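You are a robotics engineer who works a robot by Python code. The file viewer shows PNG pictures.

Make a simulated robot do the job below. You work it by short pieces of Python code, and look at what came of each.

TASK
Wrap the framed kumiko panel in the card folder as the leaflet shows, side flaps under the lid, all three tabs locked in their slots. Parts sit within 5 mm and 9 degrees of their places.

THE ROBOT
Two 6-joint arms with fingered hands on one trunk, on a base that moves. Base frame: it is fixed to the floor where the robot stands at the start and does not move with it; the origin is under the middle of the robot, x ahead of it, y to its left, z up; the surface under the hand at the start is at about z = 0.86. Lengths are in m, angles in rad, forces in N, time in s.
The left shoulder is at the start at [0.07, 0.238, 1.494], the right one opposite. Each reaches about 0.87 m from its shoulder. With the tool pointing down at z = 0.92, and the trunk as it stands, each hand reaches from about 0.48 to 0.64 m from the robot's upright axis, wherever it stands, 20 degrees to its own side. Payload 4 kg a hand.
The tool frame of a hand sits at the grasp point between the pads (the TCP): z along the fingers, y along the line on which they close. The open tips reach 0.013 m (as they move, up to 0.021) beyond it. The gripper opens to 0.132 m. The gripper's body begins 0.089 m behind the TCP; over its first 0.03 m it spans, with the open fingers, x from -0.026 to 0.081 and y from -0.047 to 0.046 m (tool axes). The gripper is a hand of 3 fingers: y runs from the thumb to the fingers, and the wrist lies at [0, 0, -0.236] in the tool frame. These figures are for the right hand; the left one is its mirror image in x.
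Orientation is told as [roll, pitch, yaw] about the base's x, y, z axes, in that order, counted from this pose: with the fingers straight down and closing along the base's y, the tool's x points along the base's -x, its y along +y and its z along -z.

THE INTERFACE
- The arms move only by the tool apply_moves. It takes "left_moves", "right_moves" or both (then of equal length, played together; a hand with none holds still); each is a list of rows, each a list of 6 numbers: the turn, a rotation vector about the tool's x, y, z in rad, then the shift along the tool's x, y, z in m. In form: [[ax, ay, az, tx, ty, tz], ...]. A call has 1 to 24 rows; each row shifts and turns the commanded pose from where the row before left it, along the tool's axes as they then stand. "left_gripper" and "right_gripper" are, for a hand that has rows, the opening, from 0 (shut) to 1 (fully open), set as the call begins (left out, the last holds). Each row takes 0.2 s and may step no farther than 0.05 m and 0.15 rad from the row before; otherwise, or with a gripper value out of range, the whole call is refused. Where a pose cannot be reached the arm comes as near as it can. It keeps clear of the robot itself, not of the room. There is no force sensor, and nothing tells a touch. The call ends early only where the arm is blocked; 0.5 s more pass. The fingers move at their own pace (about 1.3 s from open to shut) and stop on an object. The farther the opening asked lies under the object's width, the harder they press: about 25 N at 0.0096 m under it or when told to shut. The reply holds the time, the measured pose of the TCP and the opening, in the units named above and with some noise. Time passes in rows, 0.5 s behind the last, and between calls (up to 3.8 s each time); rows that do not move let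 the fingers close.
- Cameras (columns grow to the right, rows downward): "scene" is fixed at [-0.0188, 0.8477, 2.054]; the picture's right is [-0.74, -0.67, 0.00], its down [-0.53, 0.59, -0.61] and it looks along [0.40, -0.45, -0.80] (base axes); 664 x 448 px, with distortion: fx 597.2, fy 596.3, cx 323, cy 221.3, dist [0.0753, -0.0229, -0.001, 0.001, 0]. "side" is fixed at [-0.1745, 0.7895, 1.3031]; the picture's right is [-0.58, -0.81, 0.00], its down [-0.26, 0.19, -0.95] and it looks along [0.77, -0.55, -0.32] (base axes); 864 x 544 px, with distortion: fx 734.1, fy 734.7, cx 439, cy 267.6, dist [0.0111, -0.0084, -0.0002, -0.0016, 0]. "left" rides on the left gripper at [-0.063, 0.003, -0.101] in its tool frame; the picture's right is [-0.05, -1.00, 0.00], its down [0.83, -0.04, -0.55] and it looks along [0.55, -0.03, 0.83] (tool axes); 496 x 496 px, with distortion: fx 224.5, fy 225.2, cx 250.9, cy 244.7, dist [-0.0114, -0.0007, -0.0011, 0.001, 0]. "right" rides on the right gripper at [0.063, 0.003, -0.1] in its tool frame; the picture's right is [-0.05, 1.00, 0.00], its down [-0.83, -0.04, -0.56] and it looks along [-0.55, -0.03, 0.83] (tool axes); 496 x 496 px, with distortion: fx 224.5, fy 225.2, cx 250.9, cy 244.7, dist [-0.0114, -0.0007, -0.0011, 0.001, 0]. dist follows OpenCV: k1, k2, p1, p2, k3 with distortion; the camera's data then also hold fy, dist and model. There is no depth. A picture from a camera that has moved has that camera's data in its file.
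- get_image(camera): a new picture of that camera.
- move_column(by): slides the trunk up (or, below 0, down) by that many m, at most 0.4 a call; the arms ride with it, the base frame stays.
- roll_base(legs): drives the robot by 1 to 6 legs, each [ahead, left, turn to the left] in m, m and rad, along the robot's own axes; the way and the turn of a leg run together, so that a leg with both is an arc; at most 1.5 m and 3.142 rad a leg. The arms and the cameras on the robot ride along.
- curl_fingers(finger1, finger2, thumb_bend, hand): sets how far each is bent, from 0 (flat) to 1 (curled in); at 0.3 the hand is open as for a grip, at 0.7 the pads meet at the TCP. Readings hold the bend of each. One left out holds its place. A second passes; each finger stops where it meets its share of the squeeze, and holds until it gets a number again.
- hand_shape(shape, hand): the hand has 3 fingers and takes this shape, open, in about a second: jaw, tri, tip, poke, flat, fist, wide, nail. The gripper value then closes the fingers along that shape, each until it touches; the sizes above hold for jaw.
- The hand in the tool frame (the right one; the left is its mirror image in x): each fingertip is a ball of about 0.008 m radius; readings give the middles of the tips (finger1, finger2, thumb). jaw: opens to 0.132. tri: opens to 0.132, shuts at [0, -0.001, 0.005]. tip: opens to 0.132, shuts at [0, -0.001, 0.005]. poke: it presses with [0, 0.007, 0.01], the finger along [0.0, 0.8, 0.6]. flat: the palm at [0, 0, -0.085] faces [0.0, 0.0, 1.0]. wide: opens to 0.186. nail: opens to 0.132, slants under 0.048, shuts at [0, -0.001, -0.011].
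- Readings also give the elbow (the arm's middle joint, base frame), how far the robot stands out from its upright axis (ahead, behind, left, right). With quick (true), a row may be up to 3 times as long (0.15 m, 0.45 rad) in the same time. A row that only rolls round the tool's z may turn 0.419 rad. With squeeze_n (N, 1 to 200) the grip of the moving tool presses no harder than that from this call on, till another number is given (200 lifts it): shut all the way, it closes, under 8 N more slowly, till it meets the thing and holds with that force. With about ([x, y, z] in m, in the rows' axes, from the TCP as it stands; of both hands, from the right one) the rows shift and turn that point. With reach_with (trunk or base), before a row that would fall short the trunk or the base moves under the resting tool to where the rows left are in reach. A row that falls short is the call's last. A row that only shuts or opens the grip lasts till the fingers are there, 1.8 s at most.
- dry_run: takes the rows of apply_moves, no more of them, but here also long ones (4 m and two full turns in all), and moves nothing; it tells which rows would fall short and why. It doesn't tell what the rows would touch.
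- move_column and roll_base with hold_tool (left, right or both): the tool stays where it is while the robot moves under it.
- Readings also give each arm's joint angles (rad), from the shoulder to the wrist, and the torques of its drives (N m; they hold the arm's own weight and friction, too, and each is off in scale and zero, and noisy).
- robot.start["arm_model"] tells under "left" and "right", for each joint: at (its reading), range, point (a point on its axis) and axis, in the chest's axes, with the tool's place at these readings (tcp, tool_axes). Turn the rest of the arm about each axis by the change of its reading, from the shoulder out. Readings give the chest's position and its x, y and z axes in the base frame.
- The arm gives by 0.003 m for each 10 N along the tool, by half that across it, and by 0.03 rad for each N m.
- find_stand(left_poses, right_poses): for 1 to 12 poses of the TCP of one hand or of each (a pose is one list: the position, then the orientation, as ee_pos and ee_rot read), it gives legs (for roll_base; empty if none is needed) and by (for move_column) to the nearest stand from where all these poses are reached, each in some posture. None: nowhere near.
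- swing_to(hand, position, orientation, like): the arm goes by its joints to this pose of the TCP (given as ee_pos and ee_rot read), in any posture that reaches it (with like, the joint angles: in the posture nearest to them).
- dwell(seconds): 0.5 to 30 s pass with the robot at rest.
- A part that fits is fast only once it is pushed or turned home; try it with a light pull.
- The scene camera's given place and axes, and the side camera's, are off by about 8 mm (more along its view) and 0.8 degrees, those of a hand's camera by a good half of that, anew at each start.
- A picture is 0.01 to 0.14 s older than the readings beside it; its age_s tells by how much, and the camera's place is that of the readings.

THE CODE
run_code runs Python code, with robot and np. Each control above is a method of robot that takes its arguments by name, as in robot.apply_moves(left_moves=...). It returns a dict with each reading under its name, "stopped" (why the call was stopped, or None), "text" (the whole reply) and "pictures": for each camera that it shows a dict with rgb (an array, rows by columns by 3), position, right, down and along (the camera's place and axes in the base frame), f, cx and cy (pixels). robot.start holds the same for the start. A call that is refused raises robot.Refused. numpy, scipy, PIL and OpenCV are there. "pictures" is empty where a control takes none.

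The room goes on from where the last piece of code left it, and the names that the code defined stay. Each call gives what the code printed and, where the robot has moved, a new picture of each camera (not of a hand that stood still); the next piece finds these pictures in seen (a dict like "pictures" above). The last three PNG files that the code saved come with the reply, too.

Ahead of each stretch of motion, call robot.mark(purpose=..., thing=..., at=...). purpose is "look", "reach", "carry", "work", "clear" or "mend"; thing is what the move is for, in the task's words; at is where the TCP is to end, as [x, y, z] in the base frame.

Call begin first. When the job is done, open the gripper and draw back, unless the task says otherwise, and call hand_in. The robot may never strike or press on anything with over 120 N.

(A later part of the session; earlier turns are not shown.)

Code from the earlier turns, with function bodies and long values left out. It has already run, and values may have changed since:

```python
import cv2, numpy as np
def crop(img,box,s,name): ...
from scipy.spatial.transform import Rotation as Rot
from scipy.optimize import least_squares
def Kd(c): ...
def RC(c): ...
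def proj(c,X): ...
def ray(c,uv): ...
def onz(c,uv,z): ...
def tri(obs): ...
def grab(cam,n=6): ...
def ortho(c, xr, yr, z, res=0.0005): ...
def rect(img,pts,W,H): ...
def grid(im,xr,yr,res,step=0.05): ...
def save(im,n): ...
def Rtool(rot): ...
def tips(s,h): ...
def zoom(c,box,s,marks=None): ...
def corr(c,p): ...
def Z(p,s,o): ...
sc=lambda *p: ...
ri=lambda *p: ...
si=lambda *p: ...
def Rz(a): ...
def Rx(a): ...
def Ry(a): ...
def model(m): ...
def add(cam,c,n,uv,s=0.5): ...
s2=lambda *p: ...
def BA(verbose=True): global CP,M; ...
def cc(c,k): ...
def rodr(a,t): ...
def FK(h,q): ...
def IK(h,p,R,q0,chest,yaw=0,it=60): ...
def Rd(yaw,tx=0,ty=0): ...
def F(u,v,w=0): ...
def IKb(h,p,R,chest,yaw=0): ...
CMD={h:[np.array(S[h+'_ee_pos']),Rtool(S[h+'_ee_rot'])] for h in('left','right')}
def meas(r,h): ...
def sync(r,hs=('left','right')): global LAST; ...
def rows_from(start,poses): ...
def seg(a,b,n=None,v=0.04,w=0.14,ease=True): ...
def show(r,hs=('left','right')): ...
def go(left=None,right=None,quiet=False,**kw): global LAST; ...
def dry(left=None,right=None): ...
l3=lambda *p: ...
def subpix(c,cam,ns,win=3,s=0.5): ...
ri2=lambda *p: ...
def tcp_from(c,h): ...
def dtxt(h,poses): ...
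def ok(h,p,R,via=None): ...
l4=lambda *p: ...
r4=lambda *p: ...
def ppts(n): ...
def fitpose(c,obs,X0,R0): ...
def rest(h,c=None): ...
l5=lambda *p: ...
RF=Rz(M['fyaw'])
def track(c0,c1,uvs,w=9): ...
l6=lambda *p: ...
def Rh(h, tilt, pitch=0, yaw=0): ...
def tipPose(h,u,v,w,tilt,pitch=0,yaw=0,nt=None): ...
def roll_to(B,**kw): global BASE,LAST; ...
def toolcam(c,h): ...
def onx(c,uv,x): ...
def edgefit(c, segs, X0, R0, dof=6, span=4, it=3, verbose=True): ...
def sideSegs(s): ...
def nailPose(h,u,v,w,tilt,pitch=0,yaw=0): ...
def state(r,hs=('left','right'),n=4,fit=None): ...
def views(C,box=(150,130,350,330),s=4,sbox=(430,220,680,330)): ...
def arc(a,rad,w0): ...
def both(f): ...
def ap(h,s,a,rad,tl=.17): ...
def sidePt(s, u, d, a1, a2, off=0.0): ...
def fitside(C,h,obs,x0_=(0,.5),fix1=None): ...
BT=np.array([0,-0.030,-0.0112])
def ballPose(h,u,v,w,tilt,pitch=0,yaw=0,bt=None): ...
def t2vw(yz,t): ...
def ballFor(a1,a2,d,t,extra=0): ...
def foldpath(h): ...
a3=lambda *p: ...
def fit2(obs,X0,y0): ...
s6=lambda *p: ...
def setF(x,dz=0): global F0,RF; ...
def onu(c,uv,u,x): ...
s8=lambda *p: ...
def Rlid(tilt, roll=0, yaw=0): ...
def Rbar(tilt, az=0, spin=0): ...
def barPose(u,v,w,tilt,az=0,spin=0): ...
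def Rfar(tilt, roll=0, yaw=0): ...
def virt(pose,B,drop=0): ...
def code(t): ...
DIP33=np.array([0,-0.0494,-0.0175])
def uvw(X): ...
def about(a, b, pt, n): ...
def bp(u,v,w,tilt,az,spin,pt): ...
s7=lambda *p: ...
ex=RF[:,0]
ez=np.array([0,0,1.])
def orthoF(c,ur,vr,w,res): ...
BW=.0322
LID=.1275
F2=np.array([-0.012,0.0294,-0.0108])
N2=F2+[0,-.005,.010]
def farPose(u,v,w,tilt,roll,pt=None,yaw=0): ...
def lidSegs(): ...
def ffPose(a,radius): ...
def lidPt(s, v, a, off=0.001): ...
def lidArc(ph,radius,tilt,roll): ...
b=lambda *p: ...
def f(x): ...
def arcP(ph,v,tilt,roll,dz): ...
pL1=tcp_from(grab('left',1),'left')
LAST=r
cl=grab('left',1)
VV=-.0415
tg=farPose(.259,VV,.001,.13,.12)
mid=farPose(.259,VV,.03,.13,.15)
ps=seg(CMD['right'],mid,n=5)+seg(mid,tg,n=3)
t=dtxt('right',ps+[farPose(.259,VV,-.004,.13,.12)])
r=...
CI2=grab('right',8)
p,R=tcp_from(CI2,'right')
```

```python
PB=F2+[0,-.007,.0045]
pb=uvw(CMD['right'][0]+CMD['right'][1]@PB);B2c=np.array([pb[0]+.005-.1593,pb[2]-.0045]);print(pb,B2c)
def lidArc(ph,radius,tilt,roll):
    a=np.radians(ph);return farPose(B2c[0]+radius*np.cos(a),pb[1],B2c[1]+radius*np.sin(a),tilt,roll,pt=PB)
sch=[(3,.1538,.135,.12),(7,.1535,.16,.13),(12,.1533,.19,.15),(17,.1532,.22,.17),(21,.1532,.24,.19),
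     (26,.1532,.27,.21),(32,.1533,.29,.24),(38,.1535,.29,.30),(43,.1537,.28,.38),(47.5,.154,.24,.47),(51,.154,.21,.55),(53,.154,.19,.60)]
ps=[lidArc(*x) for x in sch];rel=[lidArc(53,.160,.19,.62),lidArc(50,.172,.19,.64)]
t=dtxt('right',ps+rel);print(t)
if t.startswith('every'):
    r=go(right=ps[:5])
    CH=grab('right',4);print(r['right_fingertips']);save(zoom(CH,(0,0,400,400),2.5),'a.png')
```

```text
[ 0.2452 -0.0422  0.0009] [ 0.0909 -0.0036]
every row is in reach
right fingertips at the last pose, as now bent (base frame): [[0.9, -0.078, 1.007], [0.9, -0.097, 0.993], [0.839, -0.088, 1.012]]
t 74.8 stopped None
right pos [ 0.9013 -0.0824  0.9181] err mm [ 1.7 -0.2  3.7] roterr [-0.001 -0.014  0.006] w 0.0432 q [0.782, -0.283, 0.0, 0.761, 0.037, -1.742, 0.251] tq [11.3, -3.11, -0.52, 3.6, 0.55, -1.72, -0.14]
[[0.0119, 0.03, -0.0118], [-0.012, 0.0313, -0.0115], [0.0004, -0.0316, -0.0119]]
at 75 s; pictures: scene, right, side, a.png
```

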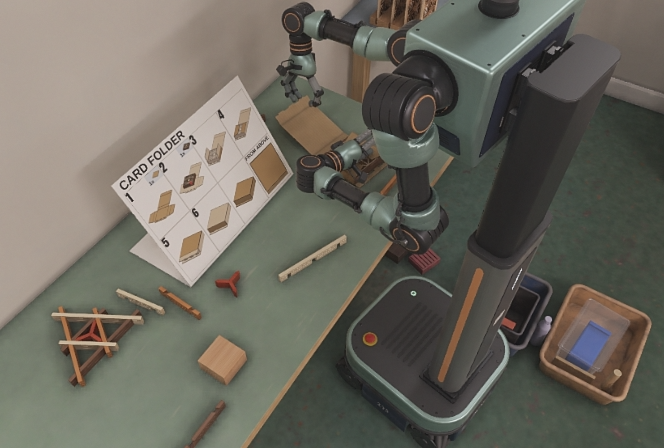

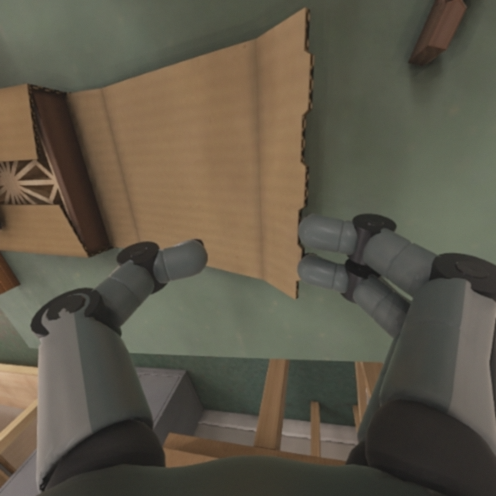

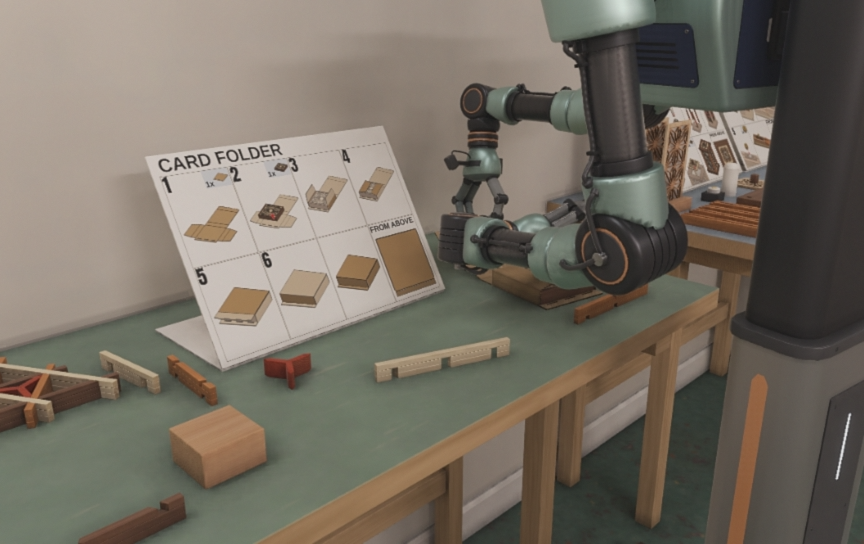

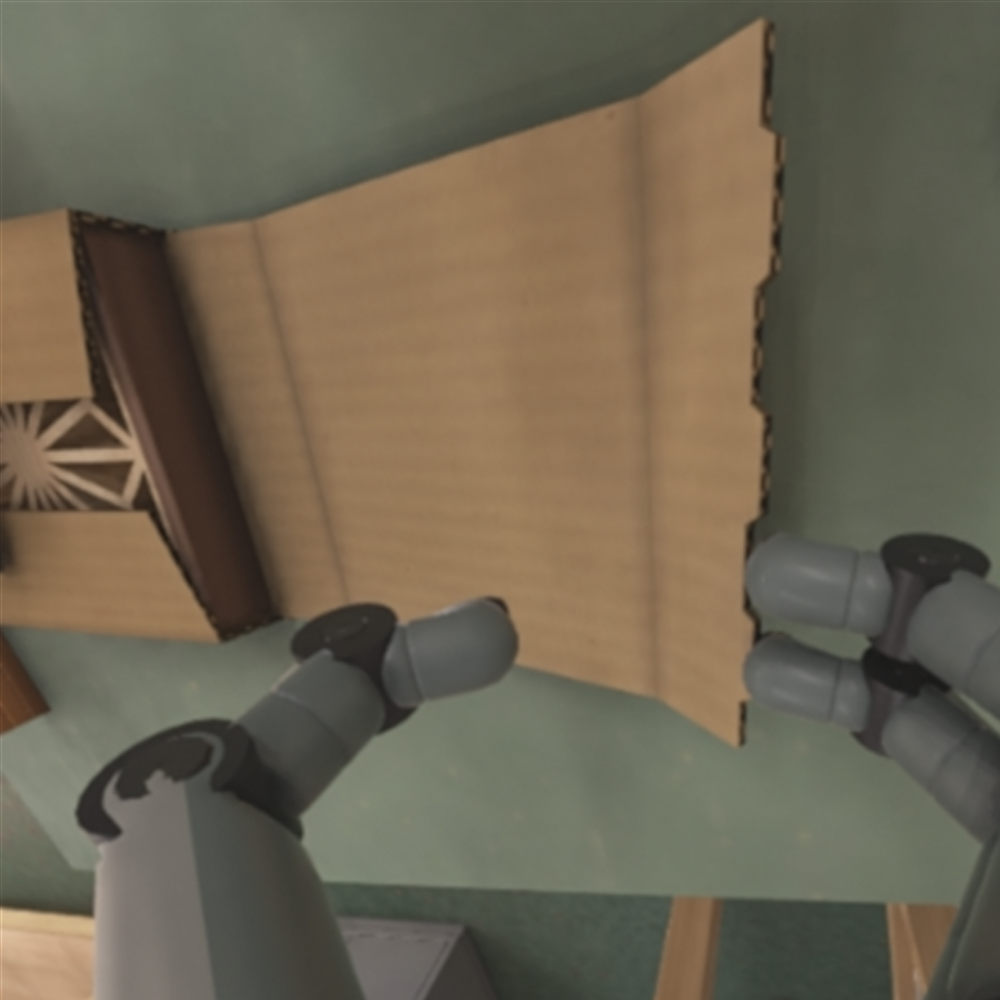

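```python
print(CMD)
print([np.round(uvw(p[0]),4) for p in ps]); print([np.round(uvw(p[0]),4) for p in rel])
print(B2c,pb,PB)
```

```text
{'left': [array([ 0.6345, -0.0825,  0.9492]), array([[ 0.9254, -0.3656, -0.0997],
       [-0.155 , -0.1249, -0.98  ],
       [ 0.3458,  0.9224, -0.1722]])], 'right': [array([ 0.8996, -0.0822,  0.9144]), array([[ 0.056 ,  0.9713, -0.2313],
       [ 0.9814, -0.011 ,  0.1915],
       [ 0.1834, -0.2377, -0.9539]])]}
[array([ 0.2217, -0.0295,  0.0027]), array([ 0.2204, -0.0294,  0.014 ]), array([ 0.218 , -0.0294,  0.0281]), array([ 0.2147, -0.0293,  0.042 ]), array([ 0.2113, -0.0292,  0.0528]), array([ 0.2061, -0.0291,  0.066 ]), array([ 0.1985, -0.029 ,  0.0809]), array([ 0.1897, -0.0288,  0.0949]), array([ 0.1814, -0.0287,  0.106 ]), array([ 0.1732, -0.0286,  0.1151]), array([ 0.1661, -0.0286,  0.1216]), array([ 0.1619, -0.0287,  0.1251])]
[array([ 0.1656, -0.0287,  0.1302]), array([ 0.1799, -0.0288,  0.1344])]
[ 0.0909 -0.0036] [ 0.2452 -0.0422  0.0009] [-0.012   0.0224 -0.0063]
at 75 s; pictures: none, as the robot has not moved
```

```python
cs=grab('scene');cr=grab('right');cl=grab('left');cd=grab('side')
cS=cc(cs,'scene')
print(proj(cS,np.array([F(0,0,0),F(0.25,0,0.05)])))
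save(cs['rgb'],'a.png');save(np.hstack([cr['rgb'],cl['rgb']]),'b.png');save(cd['rgb'],'c.png')
print(LAST['text'])
```

```text
[[353.0275 160.5548]
 [287.6863 104.5696]]
time: 74.8
left_ee_pos: [0.6341, -0.0826, 0.9503]
left_ee_rot: [1.387, 0.359, 2.979]
left_width: 0.0958
left_shape: nail
left_bend: [0.41, 0.41, 0.41]
left_fingertips: [[-0.0119, 0.0549, 0.0047], [0.0113, 0.0552, 0.0047], [0.0005, -0.0563, 0.0046]]
left_joint angles: [-0.279, -0.133, 0.0, 1.731, 1.257, -1.67, -2.075]
left_joint torques: [2.03, 0.45, -0.95, -0.7, -2.45, 1.68, -0.12]
left_elbow: [0.3473, 0.1445, 1.0576]
right_ee_pos: [0.9013, -0.0824, 0.9181]
right_ee_rot: [-0.23, 0.184, -1.619]
right_width: 0.0432
right_shape: nail
right_bend: [0.61, 0.6, 0.43]
right_fingertips: [[0.0119, 0.03, -0.0118], [-0.012, 0.0313, -0.0115], [0.0004, -0.0316, -0.0119]]
right_joint angles: [0.782, -0.283, 0.0, 0.761, 0.037, -1.742, 0.251]
right_joint torques: [11.3, -3.11, -0.52, 3.6, 0.55, -1.72, -0.14]
right_elbow: [0.6433, -0.1984, 1.1761]
right joints allow a turn about the tool's z of: [2.618, -3.142]
trunk travel left (down, up): [-0.819, 0.121]
robot x, y, heading: [0.3365, -0.0495, 0.001]
stands out: [0.667, 0.261, 0.3, 0.305]
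chest position: [0.3375, -0.0502, 1.3724]
chest axes: [[1.0, 0.0017, -0.0008], [-0.0017, 1.0, -0.0007], [0.0008, 0.0007, 1.0]]
at 75 s; pictures: a.png, b.png, c.png
```

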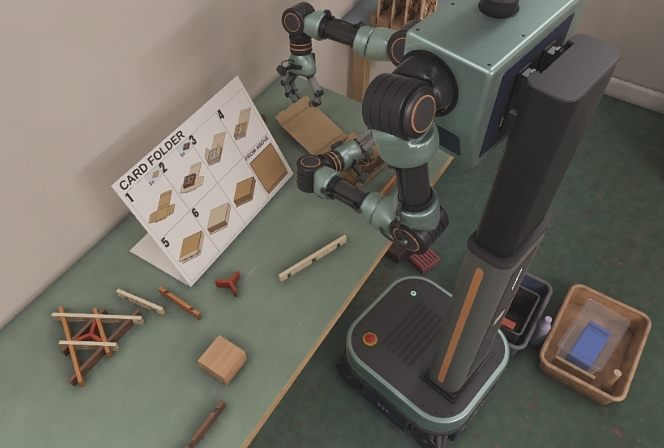

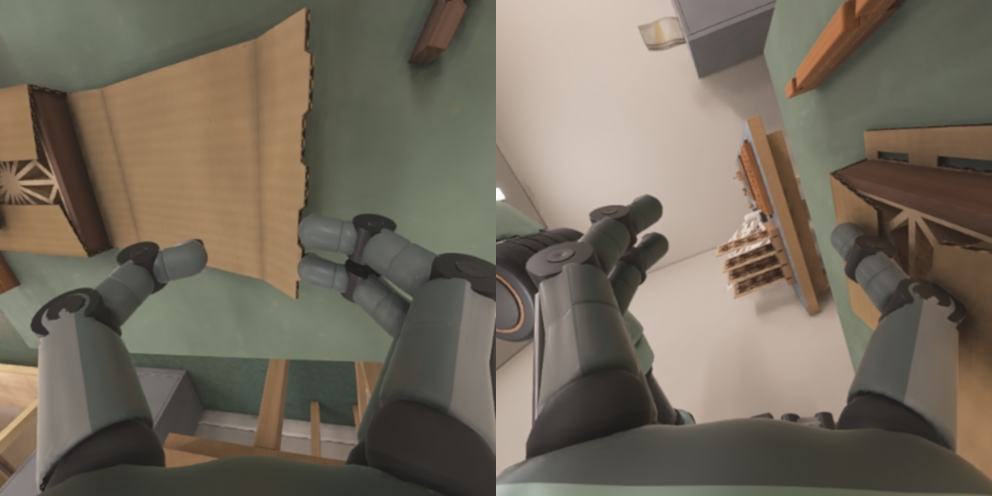

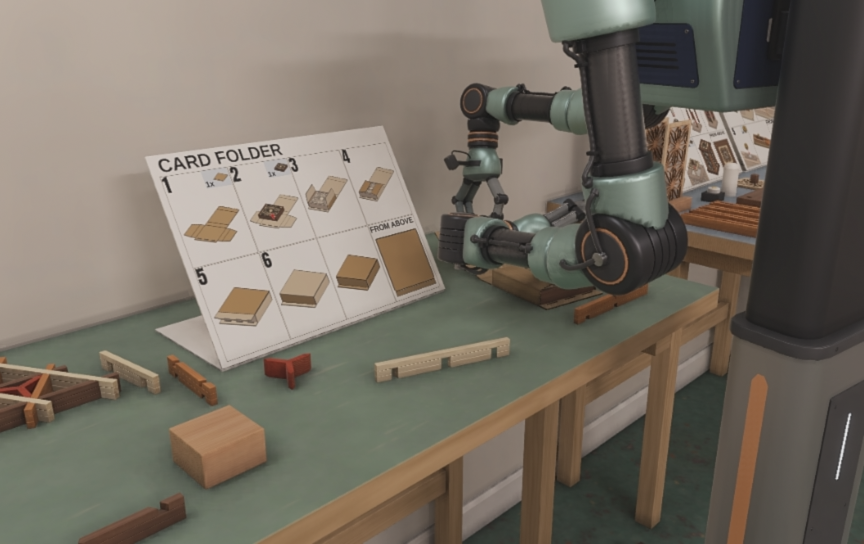

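```python
robot.mark(purpose='work',thing='lid of the card folder',at=[float(x) for x in ps[-1][0]])
r=go(right=ps[5:])
print(r['text'])
```

```text
t 76.9 stopped None
right pos [ 0.8505 -0.0819  0.9899] err mm [ 0.3 -0.8  3.2] roterr [-0.002 -0.005  0.005] w 0.0428 q [0.476, -0.183, 0.0, 1.428, 0.49, -1.972, 0.34] tq [10.56, -3.29, -0.53, 5.27, 0.73, -0.52, -0.18]
time: 76.9
left_ee_pos: [0.6338, -0.0827, 0.9516]
left_ee_rot: [1.387, 0.361, 2.979]
left_width: 0.0958
left_shape: nail
left_bend: [0.41, 0.41, 0.41]
left_fingertips: [[-0.0119, 0.0549, 0.0047], [0.0113, 0.0552, 0.0047], [0.0005, -0.0563, 0.0046]]
left_joint angles: [-0.278, -0.133, 0.0, 1.73, 1.257, -1.67, -2.075]
left_joint torques: [1.3, 0.47, -1.1, -0.59, -2.48, 1.73, -0.06]
left_elbow: [0.3484, 0.1428, 1.0592]
right_ee_pos: [0.8505, -0.0819, 0.9899]
right_ee_rot: [-0.223, 0.586, -1.702]
right_width: 0.0428
right_shape: nail
right_bend: [0.61, 0.6, 0.43]
right_fingertips: [[0.0119, 0.03, -0.0118], [-0.0115, 0.0307, -0.0108], [0.0004, -0.0316, -0.0119]]
right_joint angles: [0.476, -0.183, 0.0, 1.428, 0.49, -1.972, 0.34]
right_joint torques: [10.56, -3.29, -0.53, 5.27, 0.73, -0.52, -0.18]
right_elbow: [0.5781, -0.23, 1.1041]
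right joints allow a turn about the tool's z of: [2.618, -3.316]
trunk travel left (down, up): [-0.819, 0.121]
robot x, y, heading: [0.3365, -0.0495, 0.001]
stands out: [0.599, 0.261, 0.3, 0.301]
chest position: [0.3356, -0.0502, 1.3719]
chest axes: [[1.0, 0.0016, 0.0], [-0.0016, 1.0, -0.0004], [0.0, 0.0004, 1.0]]
at 77 s; pictures: scene, right, side
```

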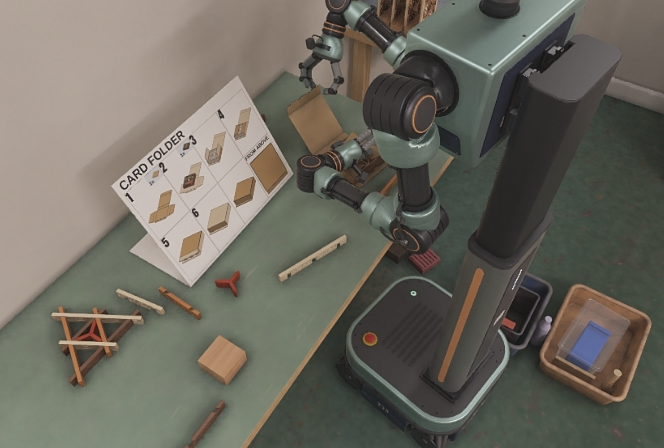

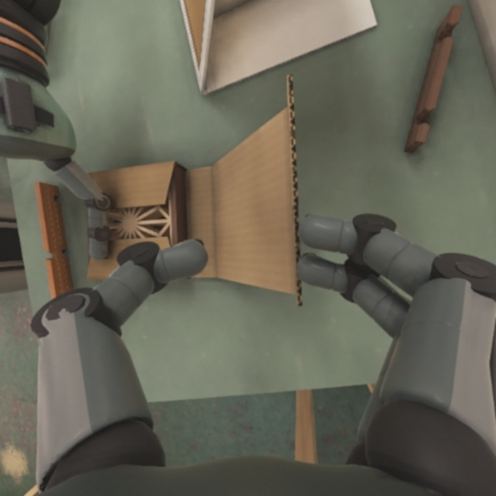

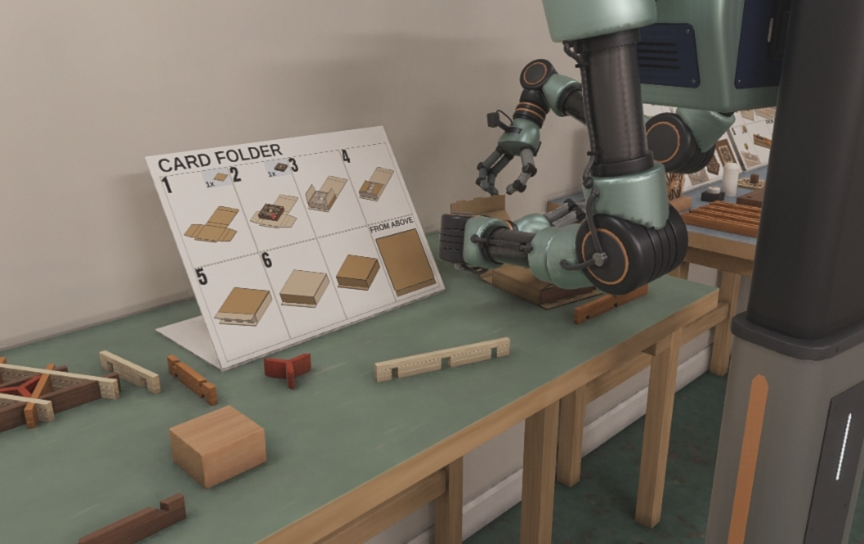

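```python
cs=grab('scene');cr=grab('right');cd=grab('side')
cS=cc(cs,'scene');cR=cc(cr,'right');cD=cc(cd,'side')
save(zoom(cs,(270,40,390,180),6),'a.png');save(zoom(cr,(150,50,400,330),3.2),'b.png');save(zoom(cd,(420,140,580,280),5),'c.png')
```

```text
at 77 s; pictures: a.png, b.png, c.png
```

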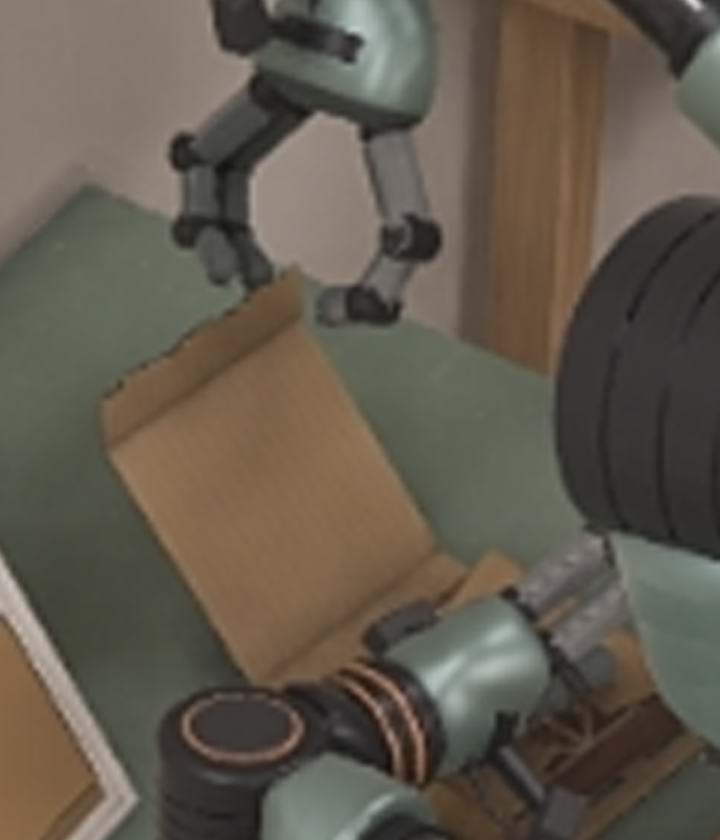

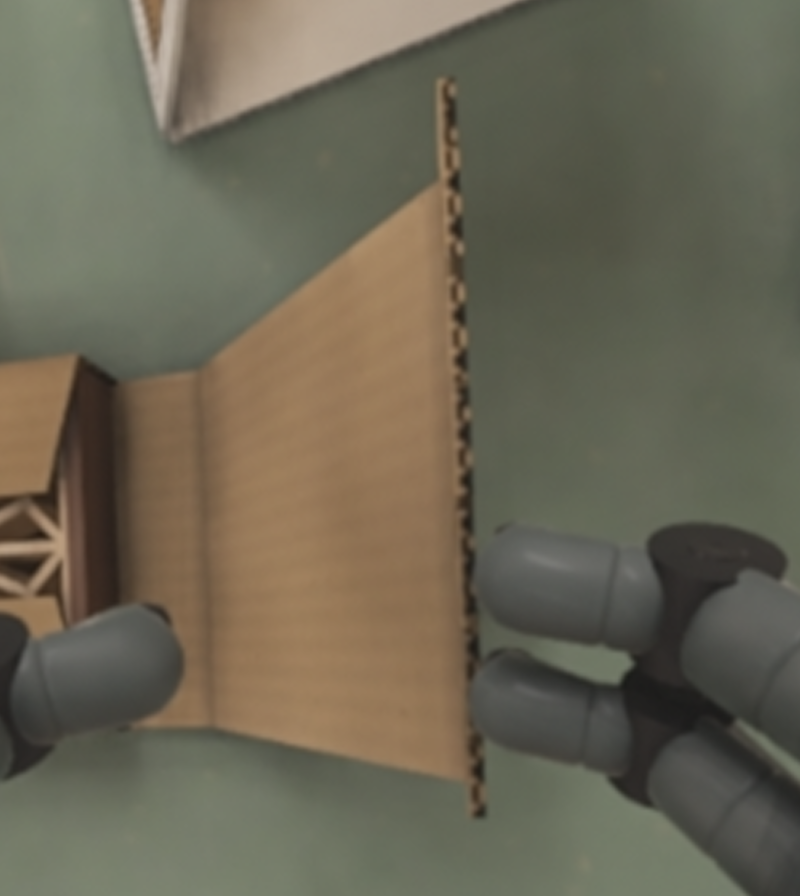

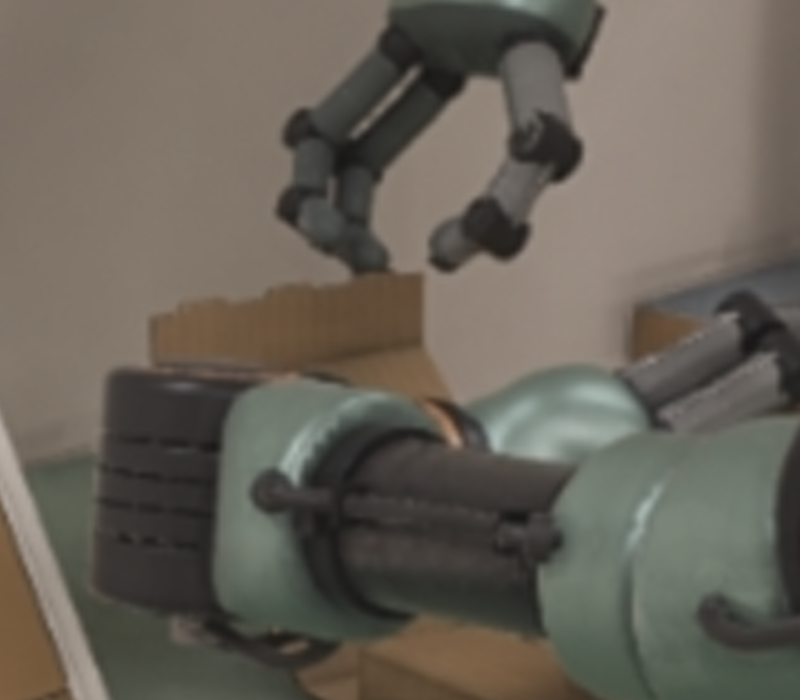

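```python
hw=0.0635
def fitLid(obs,a0=(0,.8,.7),free=True,pr=0.003):
    # obs: (cam, s, v, off, uv)
    def f(x):
        r=[]
        for c,s,v,off,uv in obs:
            P=lidPt(s,v,x[:3],off);P=Rz(x[5])@P+np.array([x[3],x[4],0])
            r+=list(proj(c,F(*P))-uv)
        return np.r_[r,(x[3]+.0025)/pr,(x[4]+.002)/pr,x[5]/0.02]
    o=least_squares(f,list(a0)+[0,0,0]);print('ang',np.degrees(o.x[:3]).round(1),'du,dv mm',(o.x[3:5]*1e3).round(1),'yaw',np.degrees(o.x[5]).round(1),'res',o.fun.round(1));return o.x
o=(150,50);s=3.2
S2_=BW;S3_=BW+LID;SE_=BW+LID+0.029
obs=[(cR,0,hw,.001,Z((118,380),s,o)),(cR,S2_,hw,.001,Z((200,372),s,o)),(cR,S2_,-hw,.001,Z((212,728),s,o)),(cR,S3_,hw,.001,Z((437,182),s,o)),(cR,S3_,-hw,.001,Z((468,780),s,o)),(cR,SE_,hw,0,Z((446,78),s,o)),(cR,SE_,-hw,0,Z((478,815),s,o))]
x=fitLid(obs)
o2=(270,40)
obs2=[(cS,S3_,hw,.001,Z((108,450),6,o2)),(cS,SE_,hw,.001,Z((101,403),6,o2)),(cS,S3_,-hw,.001,Z((304,315),6,o2)),(cS,SE_,-hw,.001,Z((298,266),6,o2)),(cS,S2_,-hw,.001,Z((440,550),6,o2))]
x=fitLid(obs+obs2)
print(uvw(lidPt(SE_+.003,-.04,x[:3])*0+F(*lidPt(SE_+.003,-.04,x[:3],0))))
p,R=tcp_from(cr,'right');print(uvw(p+R@F2),uvw(p+R@PB))
```

```text
ang [-1.5 45.8 41.7] du,dv mm [-1.9 -2. ] yaw -0.1 res [-0.5  0.5 -0.3 -0.   0.6 -0.6  0.6 -0.8 -0.6  0.  -0.2  0.5  0.2  0.2  0.2 -0.  -0.1]
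ang [-1.4 45.8 41.7] du,dv mm [-1.9 -2. ] yaw -0.1 res [-0.5  0.5 -0.3 -0.   0.6 -0.6  0.6 -0.8 -0.6  0.1 -0.1  0.4  0.3  0.3  0.   0.4  0.2 -0.1 -0.3  0.2  0.2  0.   0.3 -0.   0.2 -0.  -0.1]
[ 0.189  -0.04    0.1214]
[ 0.1912 -0.0458  0.1246] [ 0.1836 -0.0433  0.1223]
at 77 s; pictures: none, as the robot has not moved
```

```python
cl=grab('left');cL=cc(cl,'left')
pR,RR=tcp_from(cr,'right');pL,RL=tcp_from(cl,'left')
pts=np.array([(0,0,-.089),(0,.046,-.089),(0,-.047,-.089),(.028,0,-.089),(-.028,0,-.089),(0,0,-.138),(0,0,-.236),BT,DIP33,F2,(.063,.003,-.1)])
save(zoom(cd,(470,80,570,210),7,proj(cD,pR+pts@RR.T)),'a.png')
save(zoom(cs,(280,10,370,110),8,proj(cS,pR+pts@RR.T)),'b.png')
ptsL=np.array([(0,0,-.089),(0,.046,-.089),(0,-.047,-.089),(.028,0,-.089),(-.028,0,-.089),(0,-.055,.004),(0,-.058,-.02),(0,-.061,-.053)])
print(np.round([uvw(pL+RL@q) for q in ptsL],4))
save(zoom(cr,(0,80,220,300),4.2,proj(cR,pL+ptsL@RL.T)),'c.png')
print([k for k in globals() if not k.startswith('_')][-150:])
```

```text
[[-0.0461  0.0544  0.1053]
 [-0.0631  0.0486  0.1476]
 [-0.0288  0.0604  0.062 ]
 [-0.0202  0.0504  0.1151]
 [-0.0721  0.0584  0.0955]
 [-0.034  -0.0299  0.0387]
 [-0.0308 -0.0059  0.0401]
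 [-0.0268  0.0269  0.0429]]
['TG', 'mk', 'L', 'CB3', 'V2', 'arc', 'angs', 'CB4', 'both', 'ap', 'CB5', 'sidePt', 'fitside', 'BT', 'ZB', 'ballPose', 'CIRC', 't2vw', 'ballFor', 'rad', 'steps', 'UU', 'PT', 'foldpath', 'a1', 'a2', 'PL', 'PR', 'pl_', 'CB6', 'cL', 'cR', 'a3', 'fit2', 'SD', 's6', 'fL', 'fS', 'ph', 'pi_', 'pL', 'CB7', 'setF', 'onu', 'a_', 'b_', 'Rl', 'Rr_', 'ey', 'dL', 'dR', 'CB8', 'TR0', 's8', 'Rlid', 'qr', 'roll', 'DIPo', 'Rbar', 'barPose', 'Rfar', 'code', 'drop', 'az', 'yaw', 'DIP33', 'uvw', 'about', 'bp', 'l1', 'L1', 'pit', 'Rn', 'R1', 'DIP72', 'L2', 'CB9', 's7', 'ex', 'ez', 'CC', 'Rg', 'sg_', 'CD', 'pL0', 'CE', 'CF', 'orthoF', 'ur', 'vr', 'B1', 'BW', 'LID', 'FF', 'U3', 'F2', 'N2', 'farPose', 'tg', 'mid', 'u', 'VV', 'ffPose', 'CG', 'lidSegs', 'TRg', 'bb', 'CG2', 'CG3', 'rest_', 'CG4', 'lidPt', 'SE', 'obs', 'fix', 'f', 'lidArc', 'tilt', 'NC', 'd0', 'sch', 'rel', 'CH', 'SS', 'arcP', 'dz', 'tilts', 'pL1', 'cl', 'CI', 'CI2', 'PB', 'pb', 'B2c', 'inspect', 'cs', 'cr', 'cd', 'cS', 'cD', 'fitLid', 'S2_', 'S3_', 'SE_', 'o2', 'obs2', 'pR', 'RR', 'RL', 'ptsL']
at 77 s; pictures: a.png, b.png, c.png
```

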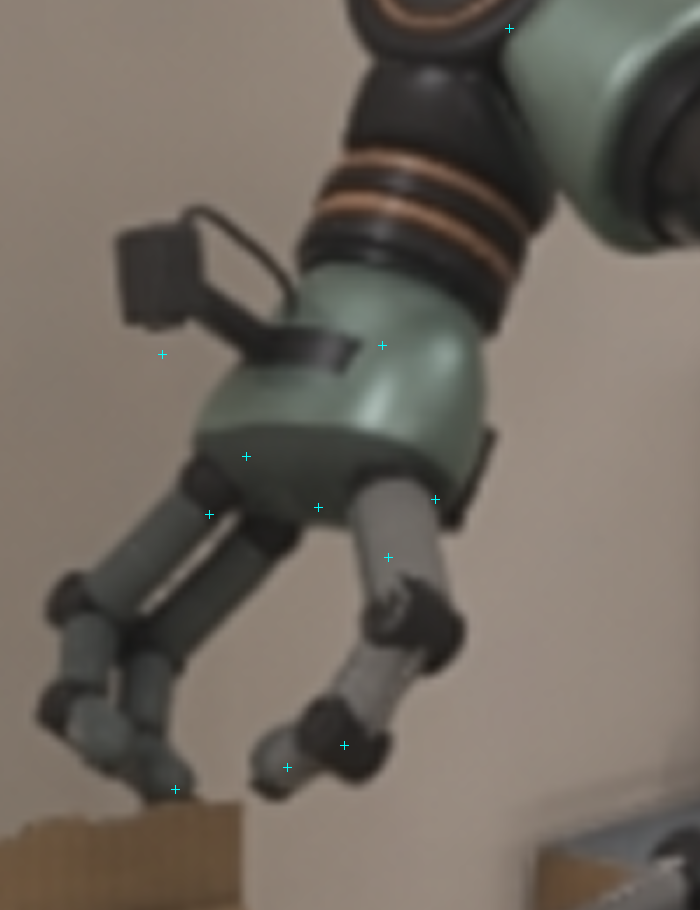

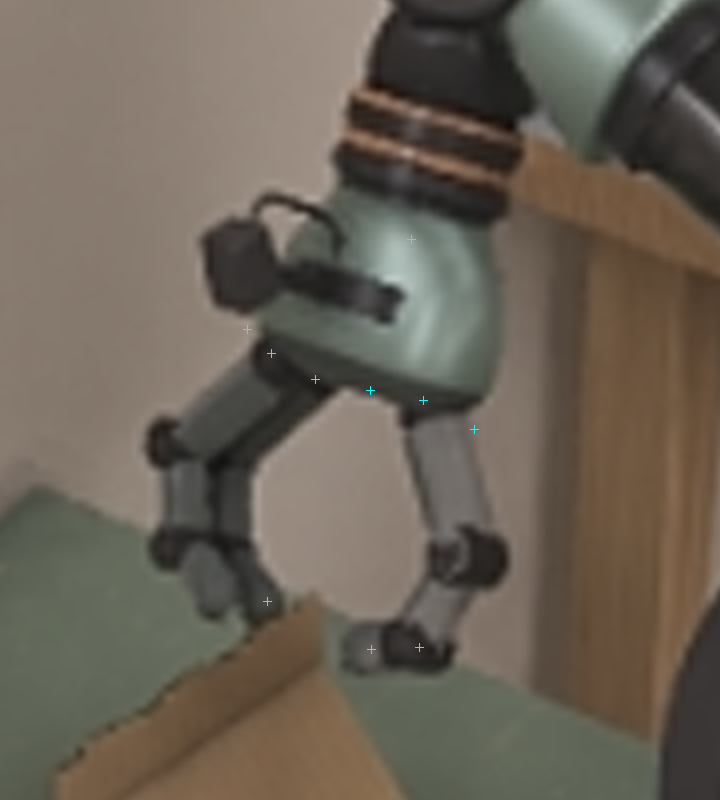

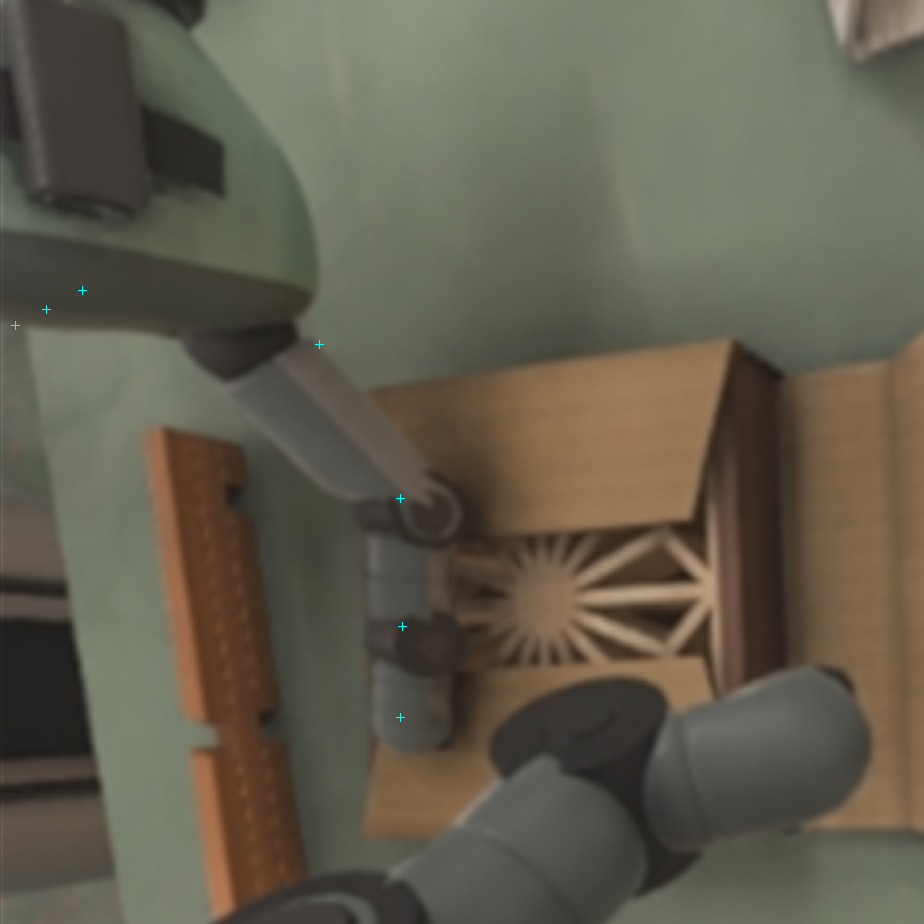

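```python
def handModel(h,g=0.72):
    S=[]
    def chain(P,rs):
        for i in range(len(P)-1):
            for t in np.linspace(0,1,7): S.append(np.r_[np.array(P[i])*(1-t)+np.array(P[i+1])*t, rs[i]*(1-t)+rs[i+1]*t])
    if g>.5: C=[(.033,-.10),(.061,-.053),(.058,-.02),(.055,.004)]
    else: C=[(.033,-.10),(.056,-.05),(.0494,-.0175),(.030,-.011)]
    rs=[.0115,.011,.0095,.0085]
    chain([(0,-y,z) for y,z in C],rs)
    for x in(.012,-.012): chain([(x,y,z) for y,z in C],rs)
    for z in(-.104,-.12,-.138):
        for a in np.linspace(0,2*np.pi,24,endpoint=False):
            c_,s_=np.cos(a),np.sin(a);S.append([.024*np.sign(c_)*abs(c_)**.6,.042*np.sign(s_)*abs(s_)**.6,z,.004])
    sx=1 if h=='right' else -1
    S.append([sx*.068,.003,-.108,.016]);S.append([sx*.075,.003,-.125,.016]);S.append([sx*.045,.003,-.125,.012])
    for z in(-.16,-.185,-.21,-.236): S.append([0,0,z,.04])
    return np.array(S,float)
def spheres(h,pose,g=.72):
    S=handModel(h,g);X=pose[0]+S[:,:3]@pose[1].T
    return np.array([uvw(x) for x in X]),S[:,3]
OFF=np.array([-.0019,-.002,0])
def plateDist(U,r,a,parts=(0,1,2)):
    out=[]
    for k,(s0,s1) in enumerate(((0,BW),(BW,BW+LID),(BW+LID,BW+LID+.032))):
        if k not in parts: continue
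        A=lidPt(s0,0,a,0)+OFF;B=lidPt(s1,0,a,0)+OFF;d=(B-A)/np.linalg.norm(B-A)
        t=np.clip((U-A)@d,0,s1-s0);vv=np.clip(U[:,1]-A[1],-hw,hw)
        Q=A+t[:,None]*d+vv[:,None]*np.array([0,1,0]);out.append(np.linalg.norm(U-Q,axis=1)-r-.001)
    return np.min(out,0)
TT=np.array([0,-.055,.004])
qL=LAST['left_joint angles'];chest=np.array(LAST['chest position'])
for a3 in (12,46):
  for dv,az,spin in((0,.15,.35),(.007,.15,.35),(.007,.0,.35),(.007,.0,.5),(.007,.15,.55),(.007,-.1,.5),(.007,.15,.7),(.007,0,.7)):
    P_=bp(-.034,-.030+dv,.039,1.38,az,spin,TT);U,r_=spheres('left',P_)
    row=[]
    for th in(70,60,55,50,45,40,35,30,25):
        a1_=min(97,180-th-56);d=plateDist(U,r_,np.radians([a1_,180-th-a1_,a3]));row.append('%5.1f(%d)'%(d.min()*1e3,d.argmin()))
    q,e,mg,pts=IK('left',*P_,qL,chest)
    print(a3,dv,az,spin,' '.join(row),'low %.3f'%(U[:,2]-r_)[21:].min(),'ik %.3f %.2f'%(e,mg),code(dtxt('left',[P_])) if a3==12 else '')
```

```text
12 0 0.15 0.35  57.6(89)  28.4(65)  13.7(65)  -1.7(66)  -8.6(21)  -3.8(42)   2.8(74)  -1.8(0)  -9.8(1) low 0.063 ik 0.000 0.28  ok 
12 0.007 0.15 0.35  58.5(65)  29.1(65)  14.7(21)  -0.5(21)  -7.1(21)  -1.3(42)   5.1(42)   1.8(1)  -5.0(2) low 0.063 ik 0.000 0.30  ok 
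12 0.007 0.0 0.35  70.5(64)  40.0(65)  24.7(65)   9.8(65)  -2.2(21)   0.5(21)   6.1(42)   7.6(75)  -1.7(1) low 0.063 ik 0.000 0.28  ok 
12 0.007 0.0 0.5  83.9(64)  53.8(64)  38.6(64)  23.6(64)   9.3(64)   3.1(21)   6.8(21)  11.5(85)   1.6(1) low 0.058 ik 0.000 0.28  ok 
12 0.007 0.15 0.55  73.8(85)  47.6(64)  33.3(64)  18.7(65)   6.1(21)  -2.3(21)   5.5(42)   7.2(42)  -0.9(1) low 0.053 ik 0.000 0.31  ok 
12 0.007 -0.1 0.5  89.6(41)  58.6(41)  43.2(41)  28.1(41)  14.2(41)   2.8(64)   4.5(63)   8.8(86)   4.2(0) low 0.058 ik 0.000 0.25  ok 
12 0.007 0.15 0.7  81.5(85)  61.2(85)  46.6(64)  32.0(64)  18.3(64)   8.4(21)   2.5(21)   8.4(42)   3.0(1) low 0.037 ik 0.000 0.31  ok 
12 0.007 0 0.7  93.2(6)  71.3(63)  57.0(64)  41.6(64)  26.5(64)  12.4(64)   5.7(64)   9.7(86)   7.2(1) low 0.037 ik 0.000 0.28  ok 
46 0 0.15 0.35  40.5(64)  11.6(65)  -1.7(65)  -1.5(64)   0.4(63)   1.2(86)   3.3(85)  -1.8(0)  -9.8(1) low 0.063 ik 0.000 0.28 
46 0.007 0.15 0.35  41.2(64)  13.0(65)   2.6(21)  -0.6(21)   6.3(63)   8.2(86)   9.9(85)   1.8(1)  -5.0(2) low 0.063 ik 0.000 0.30 
46 0.007 0.0 0.35  53.0(64)  24.3(64)  10.6(64)   2.9(64)   7.3(63)   6.4(63)   8.9(75)   7.7(1)  -1.7(1) low 0.063 ik 0.000 0.28 
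46 0.007 0.0 0.5  66.7(64)  37.8(64)  23.7(64)  11.3(64)   7.6(64)   6.4(63)  10.3(86)  10.1(75)   1.6(1) low 0.058 ik 0.000 0.28 
46 0.007 0.15 0.55  59.3(64)  30.9(64)  17.4(64)   7.0(64)   6.5(21)   7.8(63)  10.1(86)   7.3(1)  -0.9(1) low 0.053 ik 0.000 0.31 
46 0.007 -0.1 0.5  73.7(41)  45.1(41)  31.7(64)  18.6(63)   6.7(63)   4.8(63)   9.5(86)   8.0(0)   1.6(0) low 0.058 ik 0.000 0.25 
46 0.007 0.15 0.7  71.0(63)  44.5(63)  31.0(64)  18.2(64)   9.9(64)   9.6(63)  10.8(63)  12.0(1)   3.0(1) low 0.037 ik 0.000 0.31 
46 0.007 0 0.7  81.9(63)  53.8(63)  39.7(63)  25.8(63)  13.0(63)   6.1(63)   9.3(63)   9.7(86)   7.0(0) low 0.037 ik 0.000 0.28
at 77 s; pictures: scene, side
```

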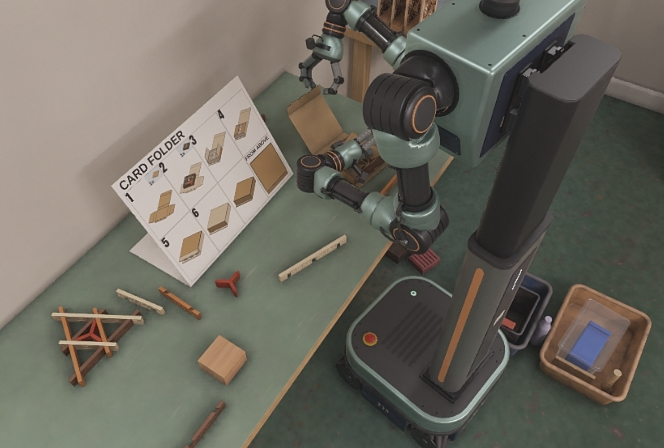

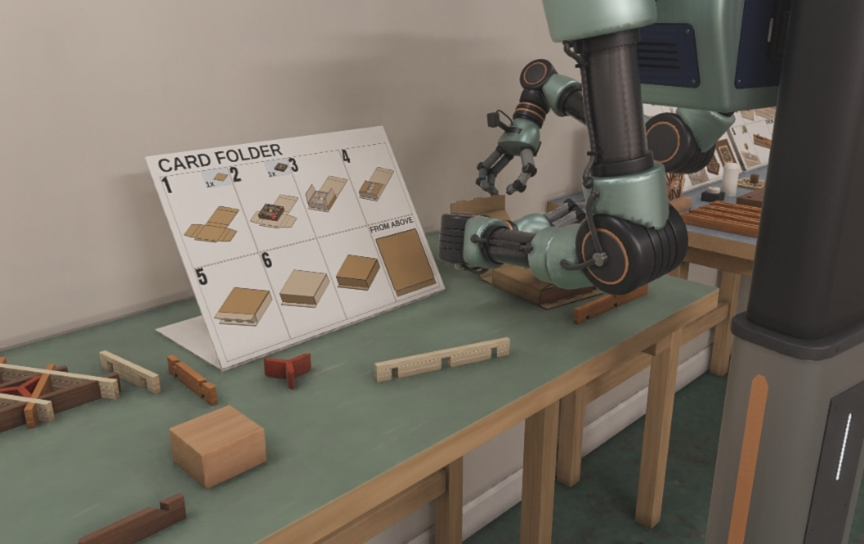

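```python
def tipAt(a2_,a3_): return lidPt(BW+LID+.032,0,np.radians([-1.4,a2_+1.4,a3_]),0)
t0=tipAt(44.4,41.7)
c0=uvw(CMD['right'][0]+CMD['right'][1]@PB);print(c0,t0)
tl0=np.arctan2(-0,1)
def tipPose(a2_,a3_,tilt,roll,d=(0,0,0)):
    q=c0+tipAt(a2_,a3_)-t0+np.array(d);return farPose(*q,tilt,roll,pt=PB)
# current tilt
Rc_=CMD['right'][1]
o=least_squares(lambda x:Rot.from_matrix(Rfar(x[0],x[1]).T@Rc_).as_rotvec(),[.2,.6]);print(o.x,o.fun)
tl=o.x[0]
cre=[tipPose(47,47,tl-.02,.6),tipPose(51,56,tl-.05,.6),tipPose(55,65,tl-.08,.6),tipPose(58.5,72,tl-.1,.6),tipPose(60,75,tl-.11,.6)]
eas=[tipPose(57,72,tl-.11,.61),tipPose(49,64,tl-.11,.65),tipPose(41,56,tl-.11,.71,(0,0,.002)),tipPose(35,50,tl-.11,.78,(.004,-.003,.010)),tipPose(35,50,tl-.11,.82,(.012,-.008,.022))]
for P_ in cre+eas:
    q,e,mg,pts=IK('right',*P_,LAST['right_joint angles'],chest);print(np.round(uvw(P_[0]),4),q.round(2),round(e,4),round(mg,2))
print(dtxt('right',cre+eas))
```

```text
[ 0.1836 -0.0422  0.1194] [0.189  0.     0.1213]
[0.19 0.6 ] [-0.  0. -0.]
[ 0.1532 -0.0287  0.1287] [ 0.45 -0.2   0.    1.46  0.48 -1.97  0.34] 0.0 0.03
[ 0.1393 -0.0287  0.1326] [ 0.39 -0.22  0.    1.56  0.45 -1.99  0.33] 0.0 0.01
[ 0.1254 -0.0287  0.1344] [ 0.34 -0.24  0.    1.65  0.43 -2.01  0.31] 0.0 0.0
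[ 0.114  -0.0287  0.1349] [ 0.29 -0.25  0.    1.72  0.4  -2.01  0.29] 0.003 0.0
[ 0.1093 -0.0287  0.1346] [ 0.27 -0.26  0.    1.75  0.39 -2.01  0.28] 0.0035 0.0
[ 0.1174 -0.0287  0.1335] [ 0.29 -0.24  0.    1.71  0.42 -2.    0.29] 0.0 0.01
[ 0.1393 -0.0288  0.1279] [ 0.35 -0.2   0.    1.61  0.5  -1.93  0.3 ] 0.0 0.08
[ 0.1606 -0.029   0.1205] [ 0.4  -0.15  0.    1.49  0.6  -1.85  0.28] 0.0 0.16
[ 0.1796 -0.0322  0.119 ] [ 0.44 -0.09  0.    1.38  0.72 -1.79  0.26] 0.0 0.22
[ 0.1876 -0.0374  0.1315] [ 0.47 -0.07  0.    1.36  0.79 -1.78  0.27] 0.0 0.22
right hand would fall short: row 2, 3, 4, 5 (row 2: the arm would meet the robot's body; short by 0.01 m and 0.017 rad; another posture of the arm reaches the last pose; with reach_with the robot looks for a place from which the rows are in reach)
right fingertips at the last pose, as now bent (base frame): [[0.907, -0.09, 1.008], [0.905, -0.106, 0.99], [0.845, -0.098, 1.004]]
at 77 s; pictures: scene, side
```

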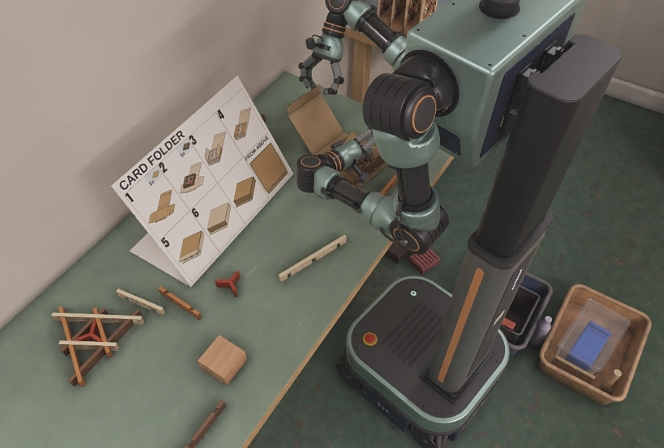

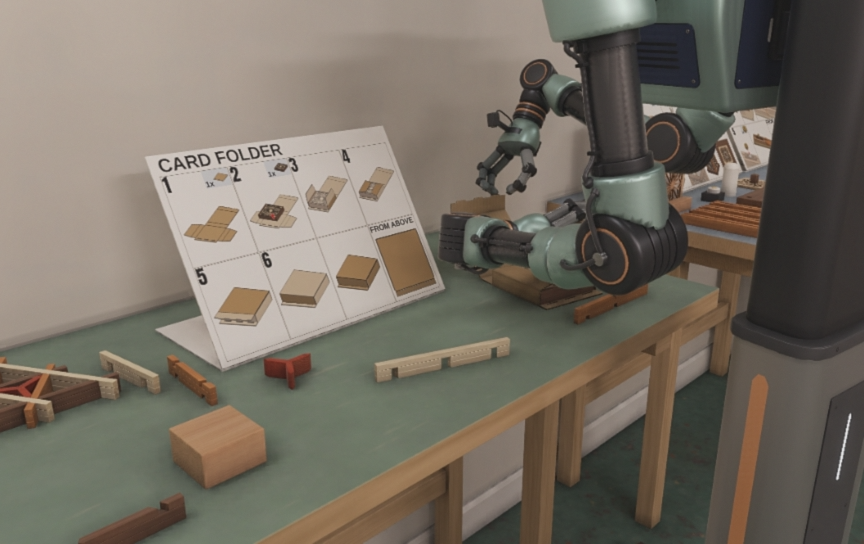

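```python
for rf,tf in((.75,.08),(.85,.08),(.75,-.1),(.85,-.05),(.95,.08)):
    fr=np.array([.2,.45,.7,.9,1])
    st=[(47,47),(51,56),(55,65),(58.5,72),(60,75)]
    cre=[tipPose(*s_,tl+(tf-tl)*f_,.6+(rf-.6)*f_) for s_,f_ in zip(st,fr)]
    print(rf,tf,dtxt('right',cre).split('\n')[0][:120],IK('right',*cre[-1],LAST['right_joint angles'],chest)[0].round(2))
```

```text
0.75 0.08 every row is in reach [ 0.24 -0.16  0.    1.73  0.64 -1.93  0.33]
0.85 0.08 every row is in reach [ 0.23 -0.1   0.    1.71  0.79 -1.87  0.35]
0.75 -0.1 right hand would fall short: row 2, 3, 4, 5 (row 2: the arm would meet the robot's body; short by 0.009 m and 0.052 rad; [ 0.15 -0.18  0.    1.85  0.58 -1.83  0.19]
0.85 -0.05 every row is in reach [ 0.16 -0.11  0.    1.79  0.76 -1.8   0.24]
0.95 0.08 every row is in reach [ 0.21 -0.05  0.    1.69  0.93 -1.8   0.34]
at 77 s; pictures: scene, side
```

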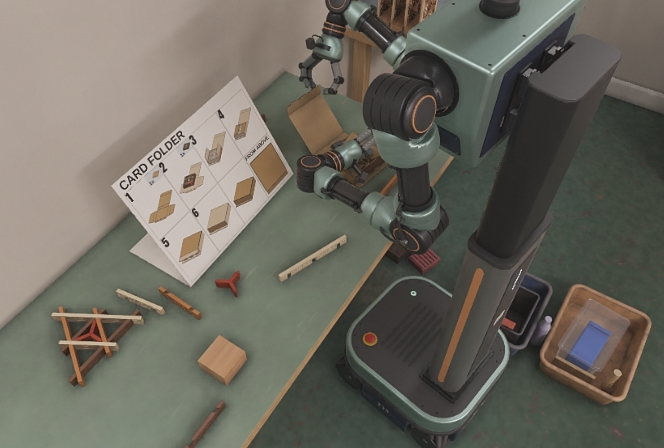

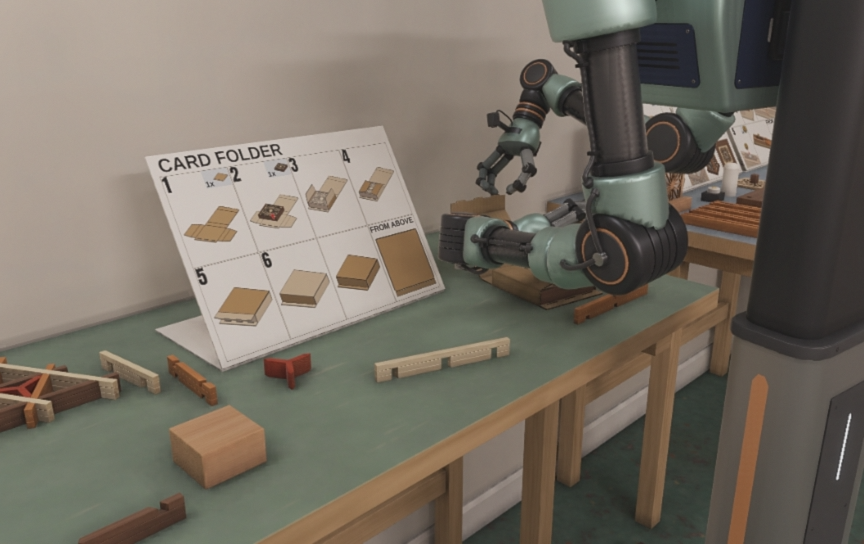

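```python
rf,tf=.8,.08
cre=[tipPose(*s_,tl+(tf-tl)*f_,.6+(rf-.6)*f_) for s_,f_ in zip(st,fr)]
print(dtxt('right',cre).split('\n')[0])
robot.mark(purpose='work',thing='lid of the card folder',at=[float(x) for x in cre[-1][0]])
r=go(right=cre)
cs=grab('scene');cr=grab('right');cd=grab('side');cS=cc(cs,'scene');cR=cc(cr,'right');cD=cc(cd,'side')
save(zoom(cs,(270,40,390,180),6),'a.png');save(zoom(cr,(150,50,430,380),3),'b.png');save(zoom(cd,(420,140,580,280),5),'c.png')
```

```text
every row is in reach
t 79.2 stopped None
right pos [ 0.7981 -0.0802  0.9991] err mm [0.3 0.9 0.3] roterr [ 0.001 -0.003  0.003] w 0.0428 q [0.227, -0.122, 0.0, 1.74, 0.731, -1.904, 0.344] tq [9.62, -2.52, -0.08, 5.54, 0.97, -0.04, -0.16]
at 79 s; pictures: scene, right, side, a.png, b.png, c.png
```

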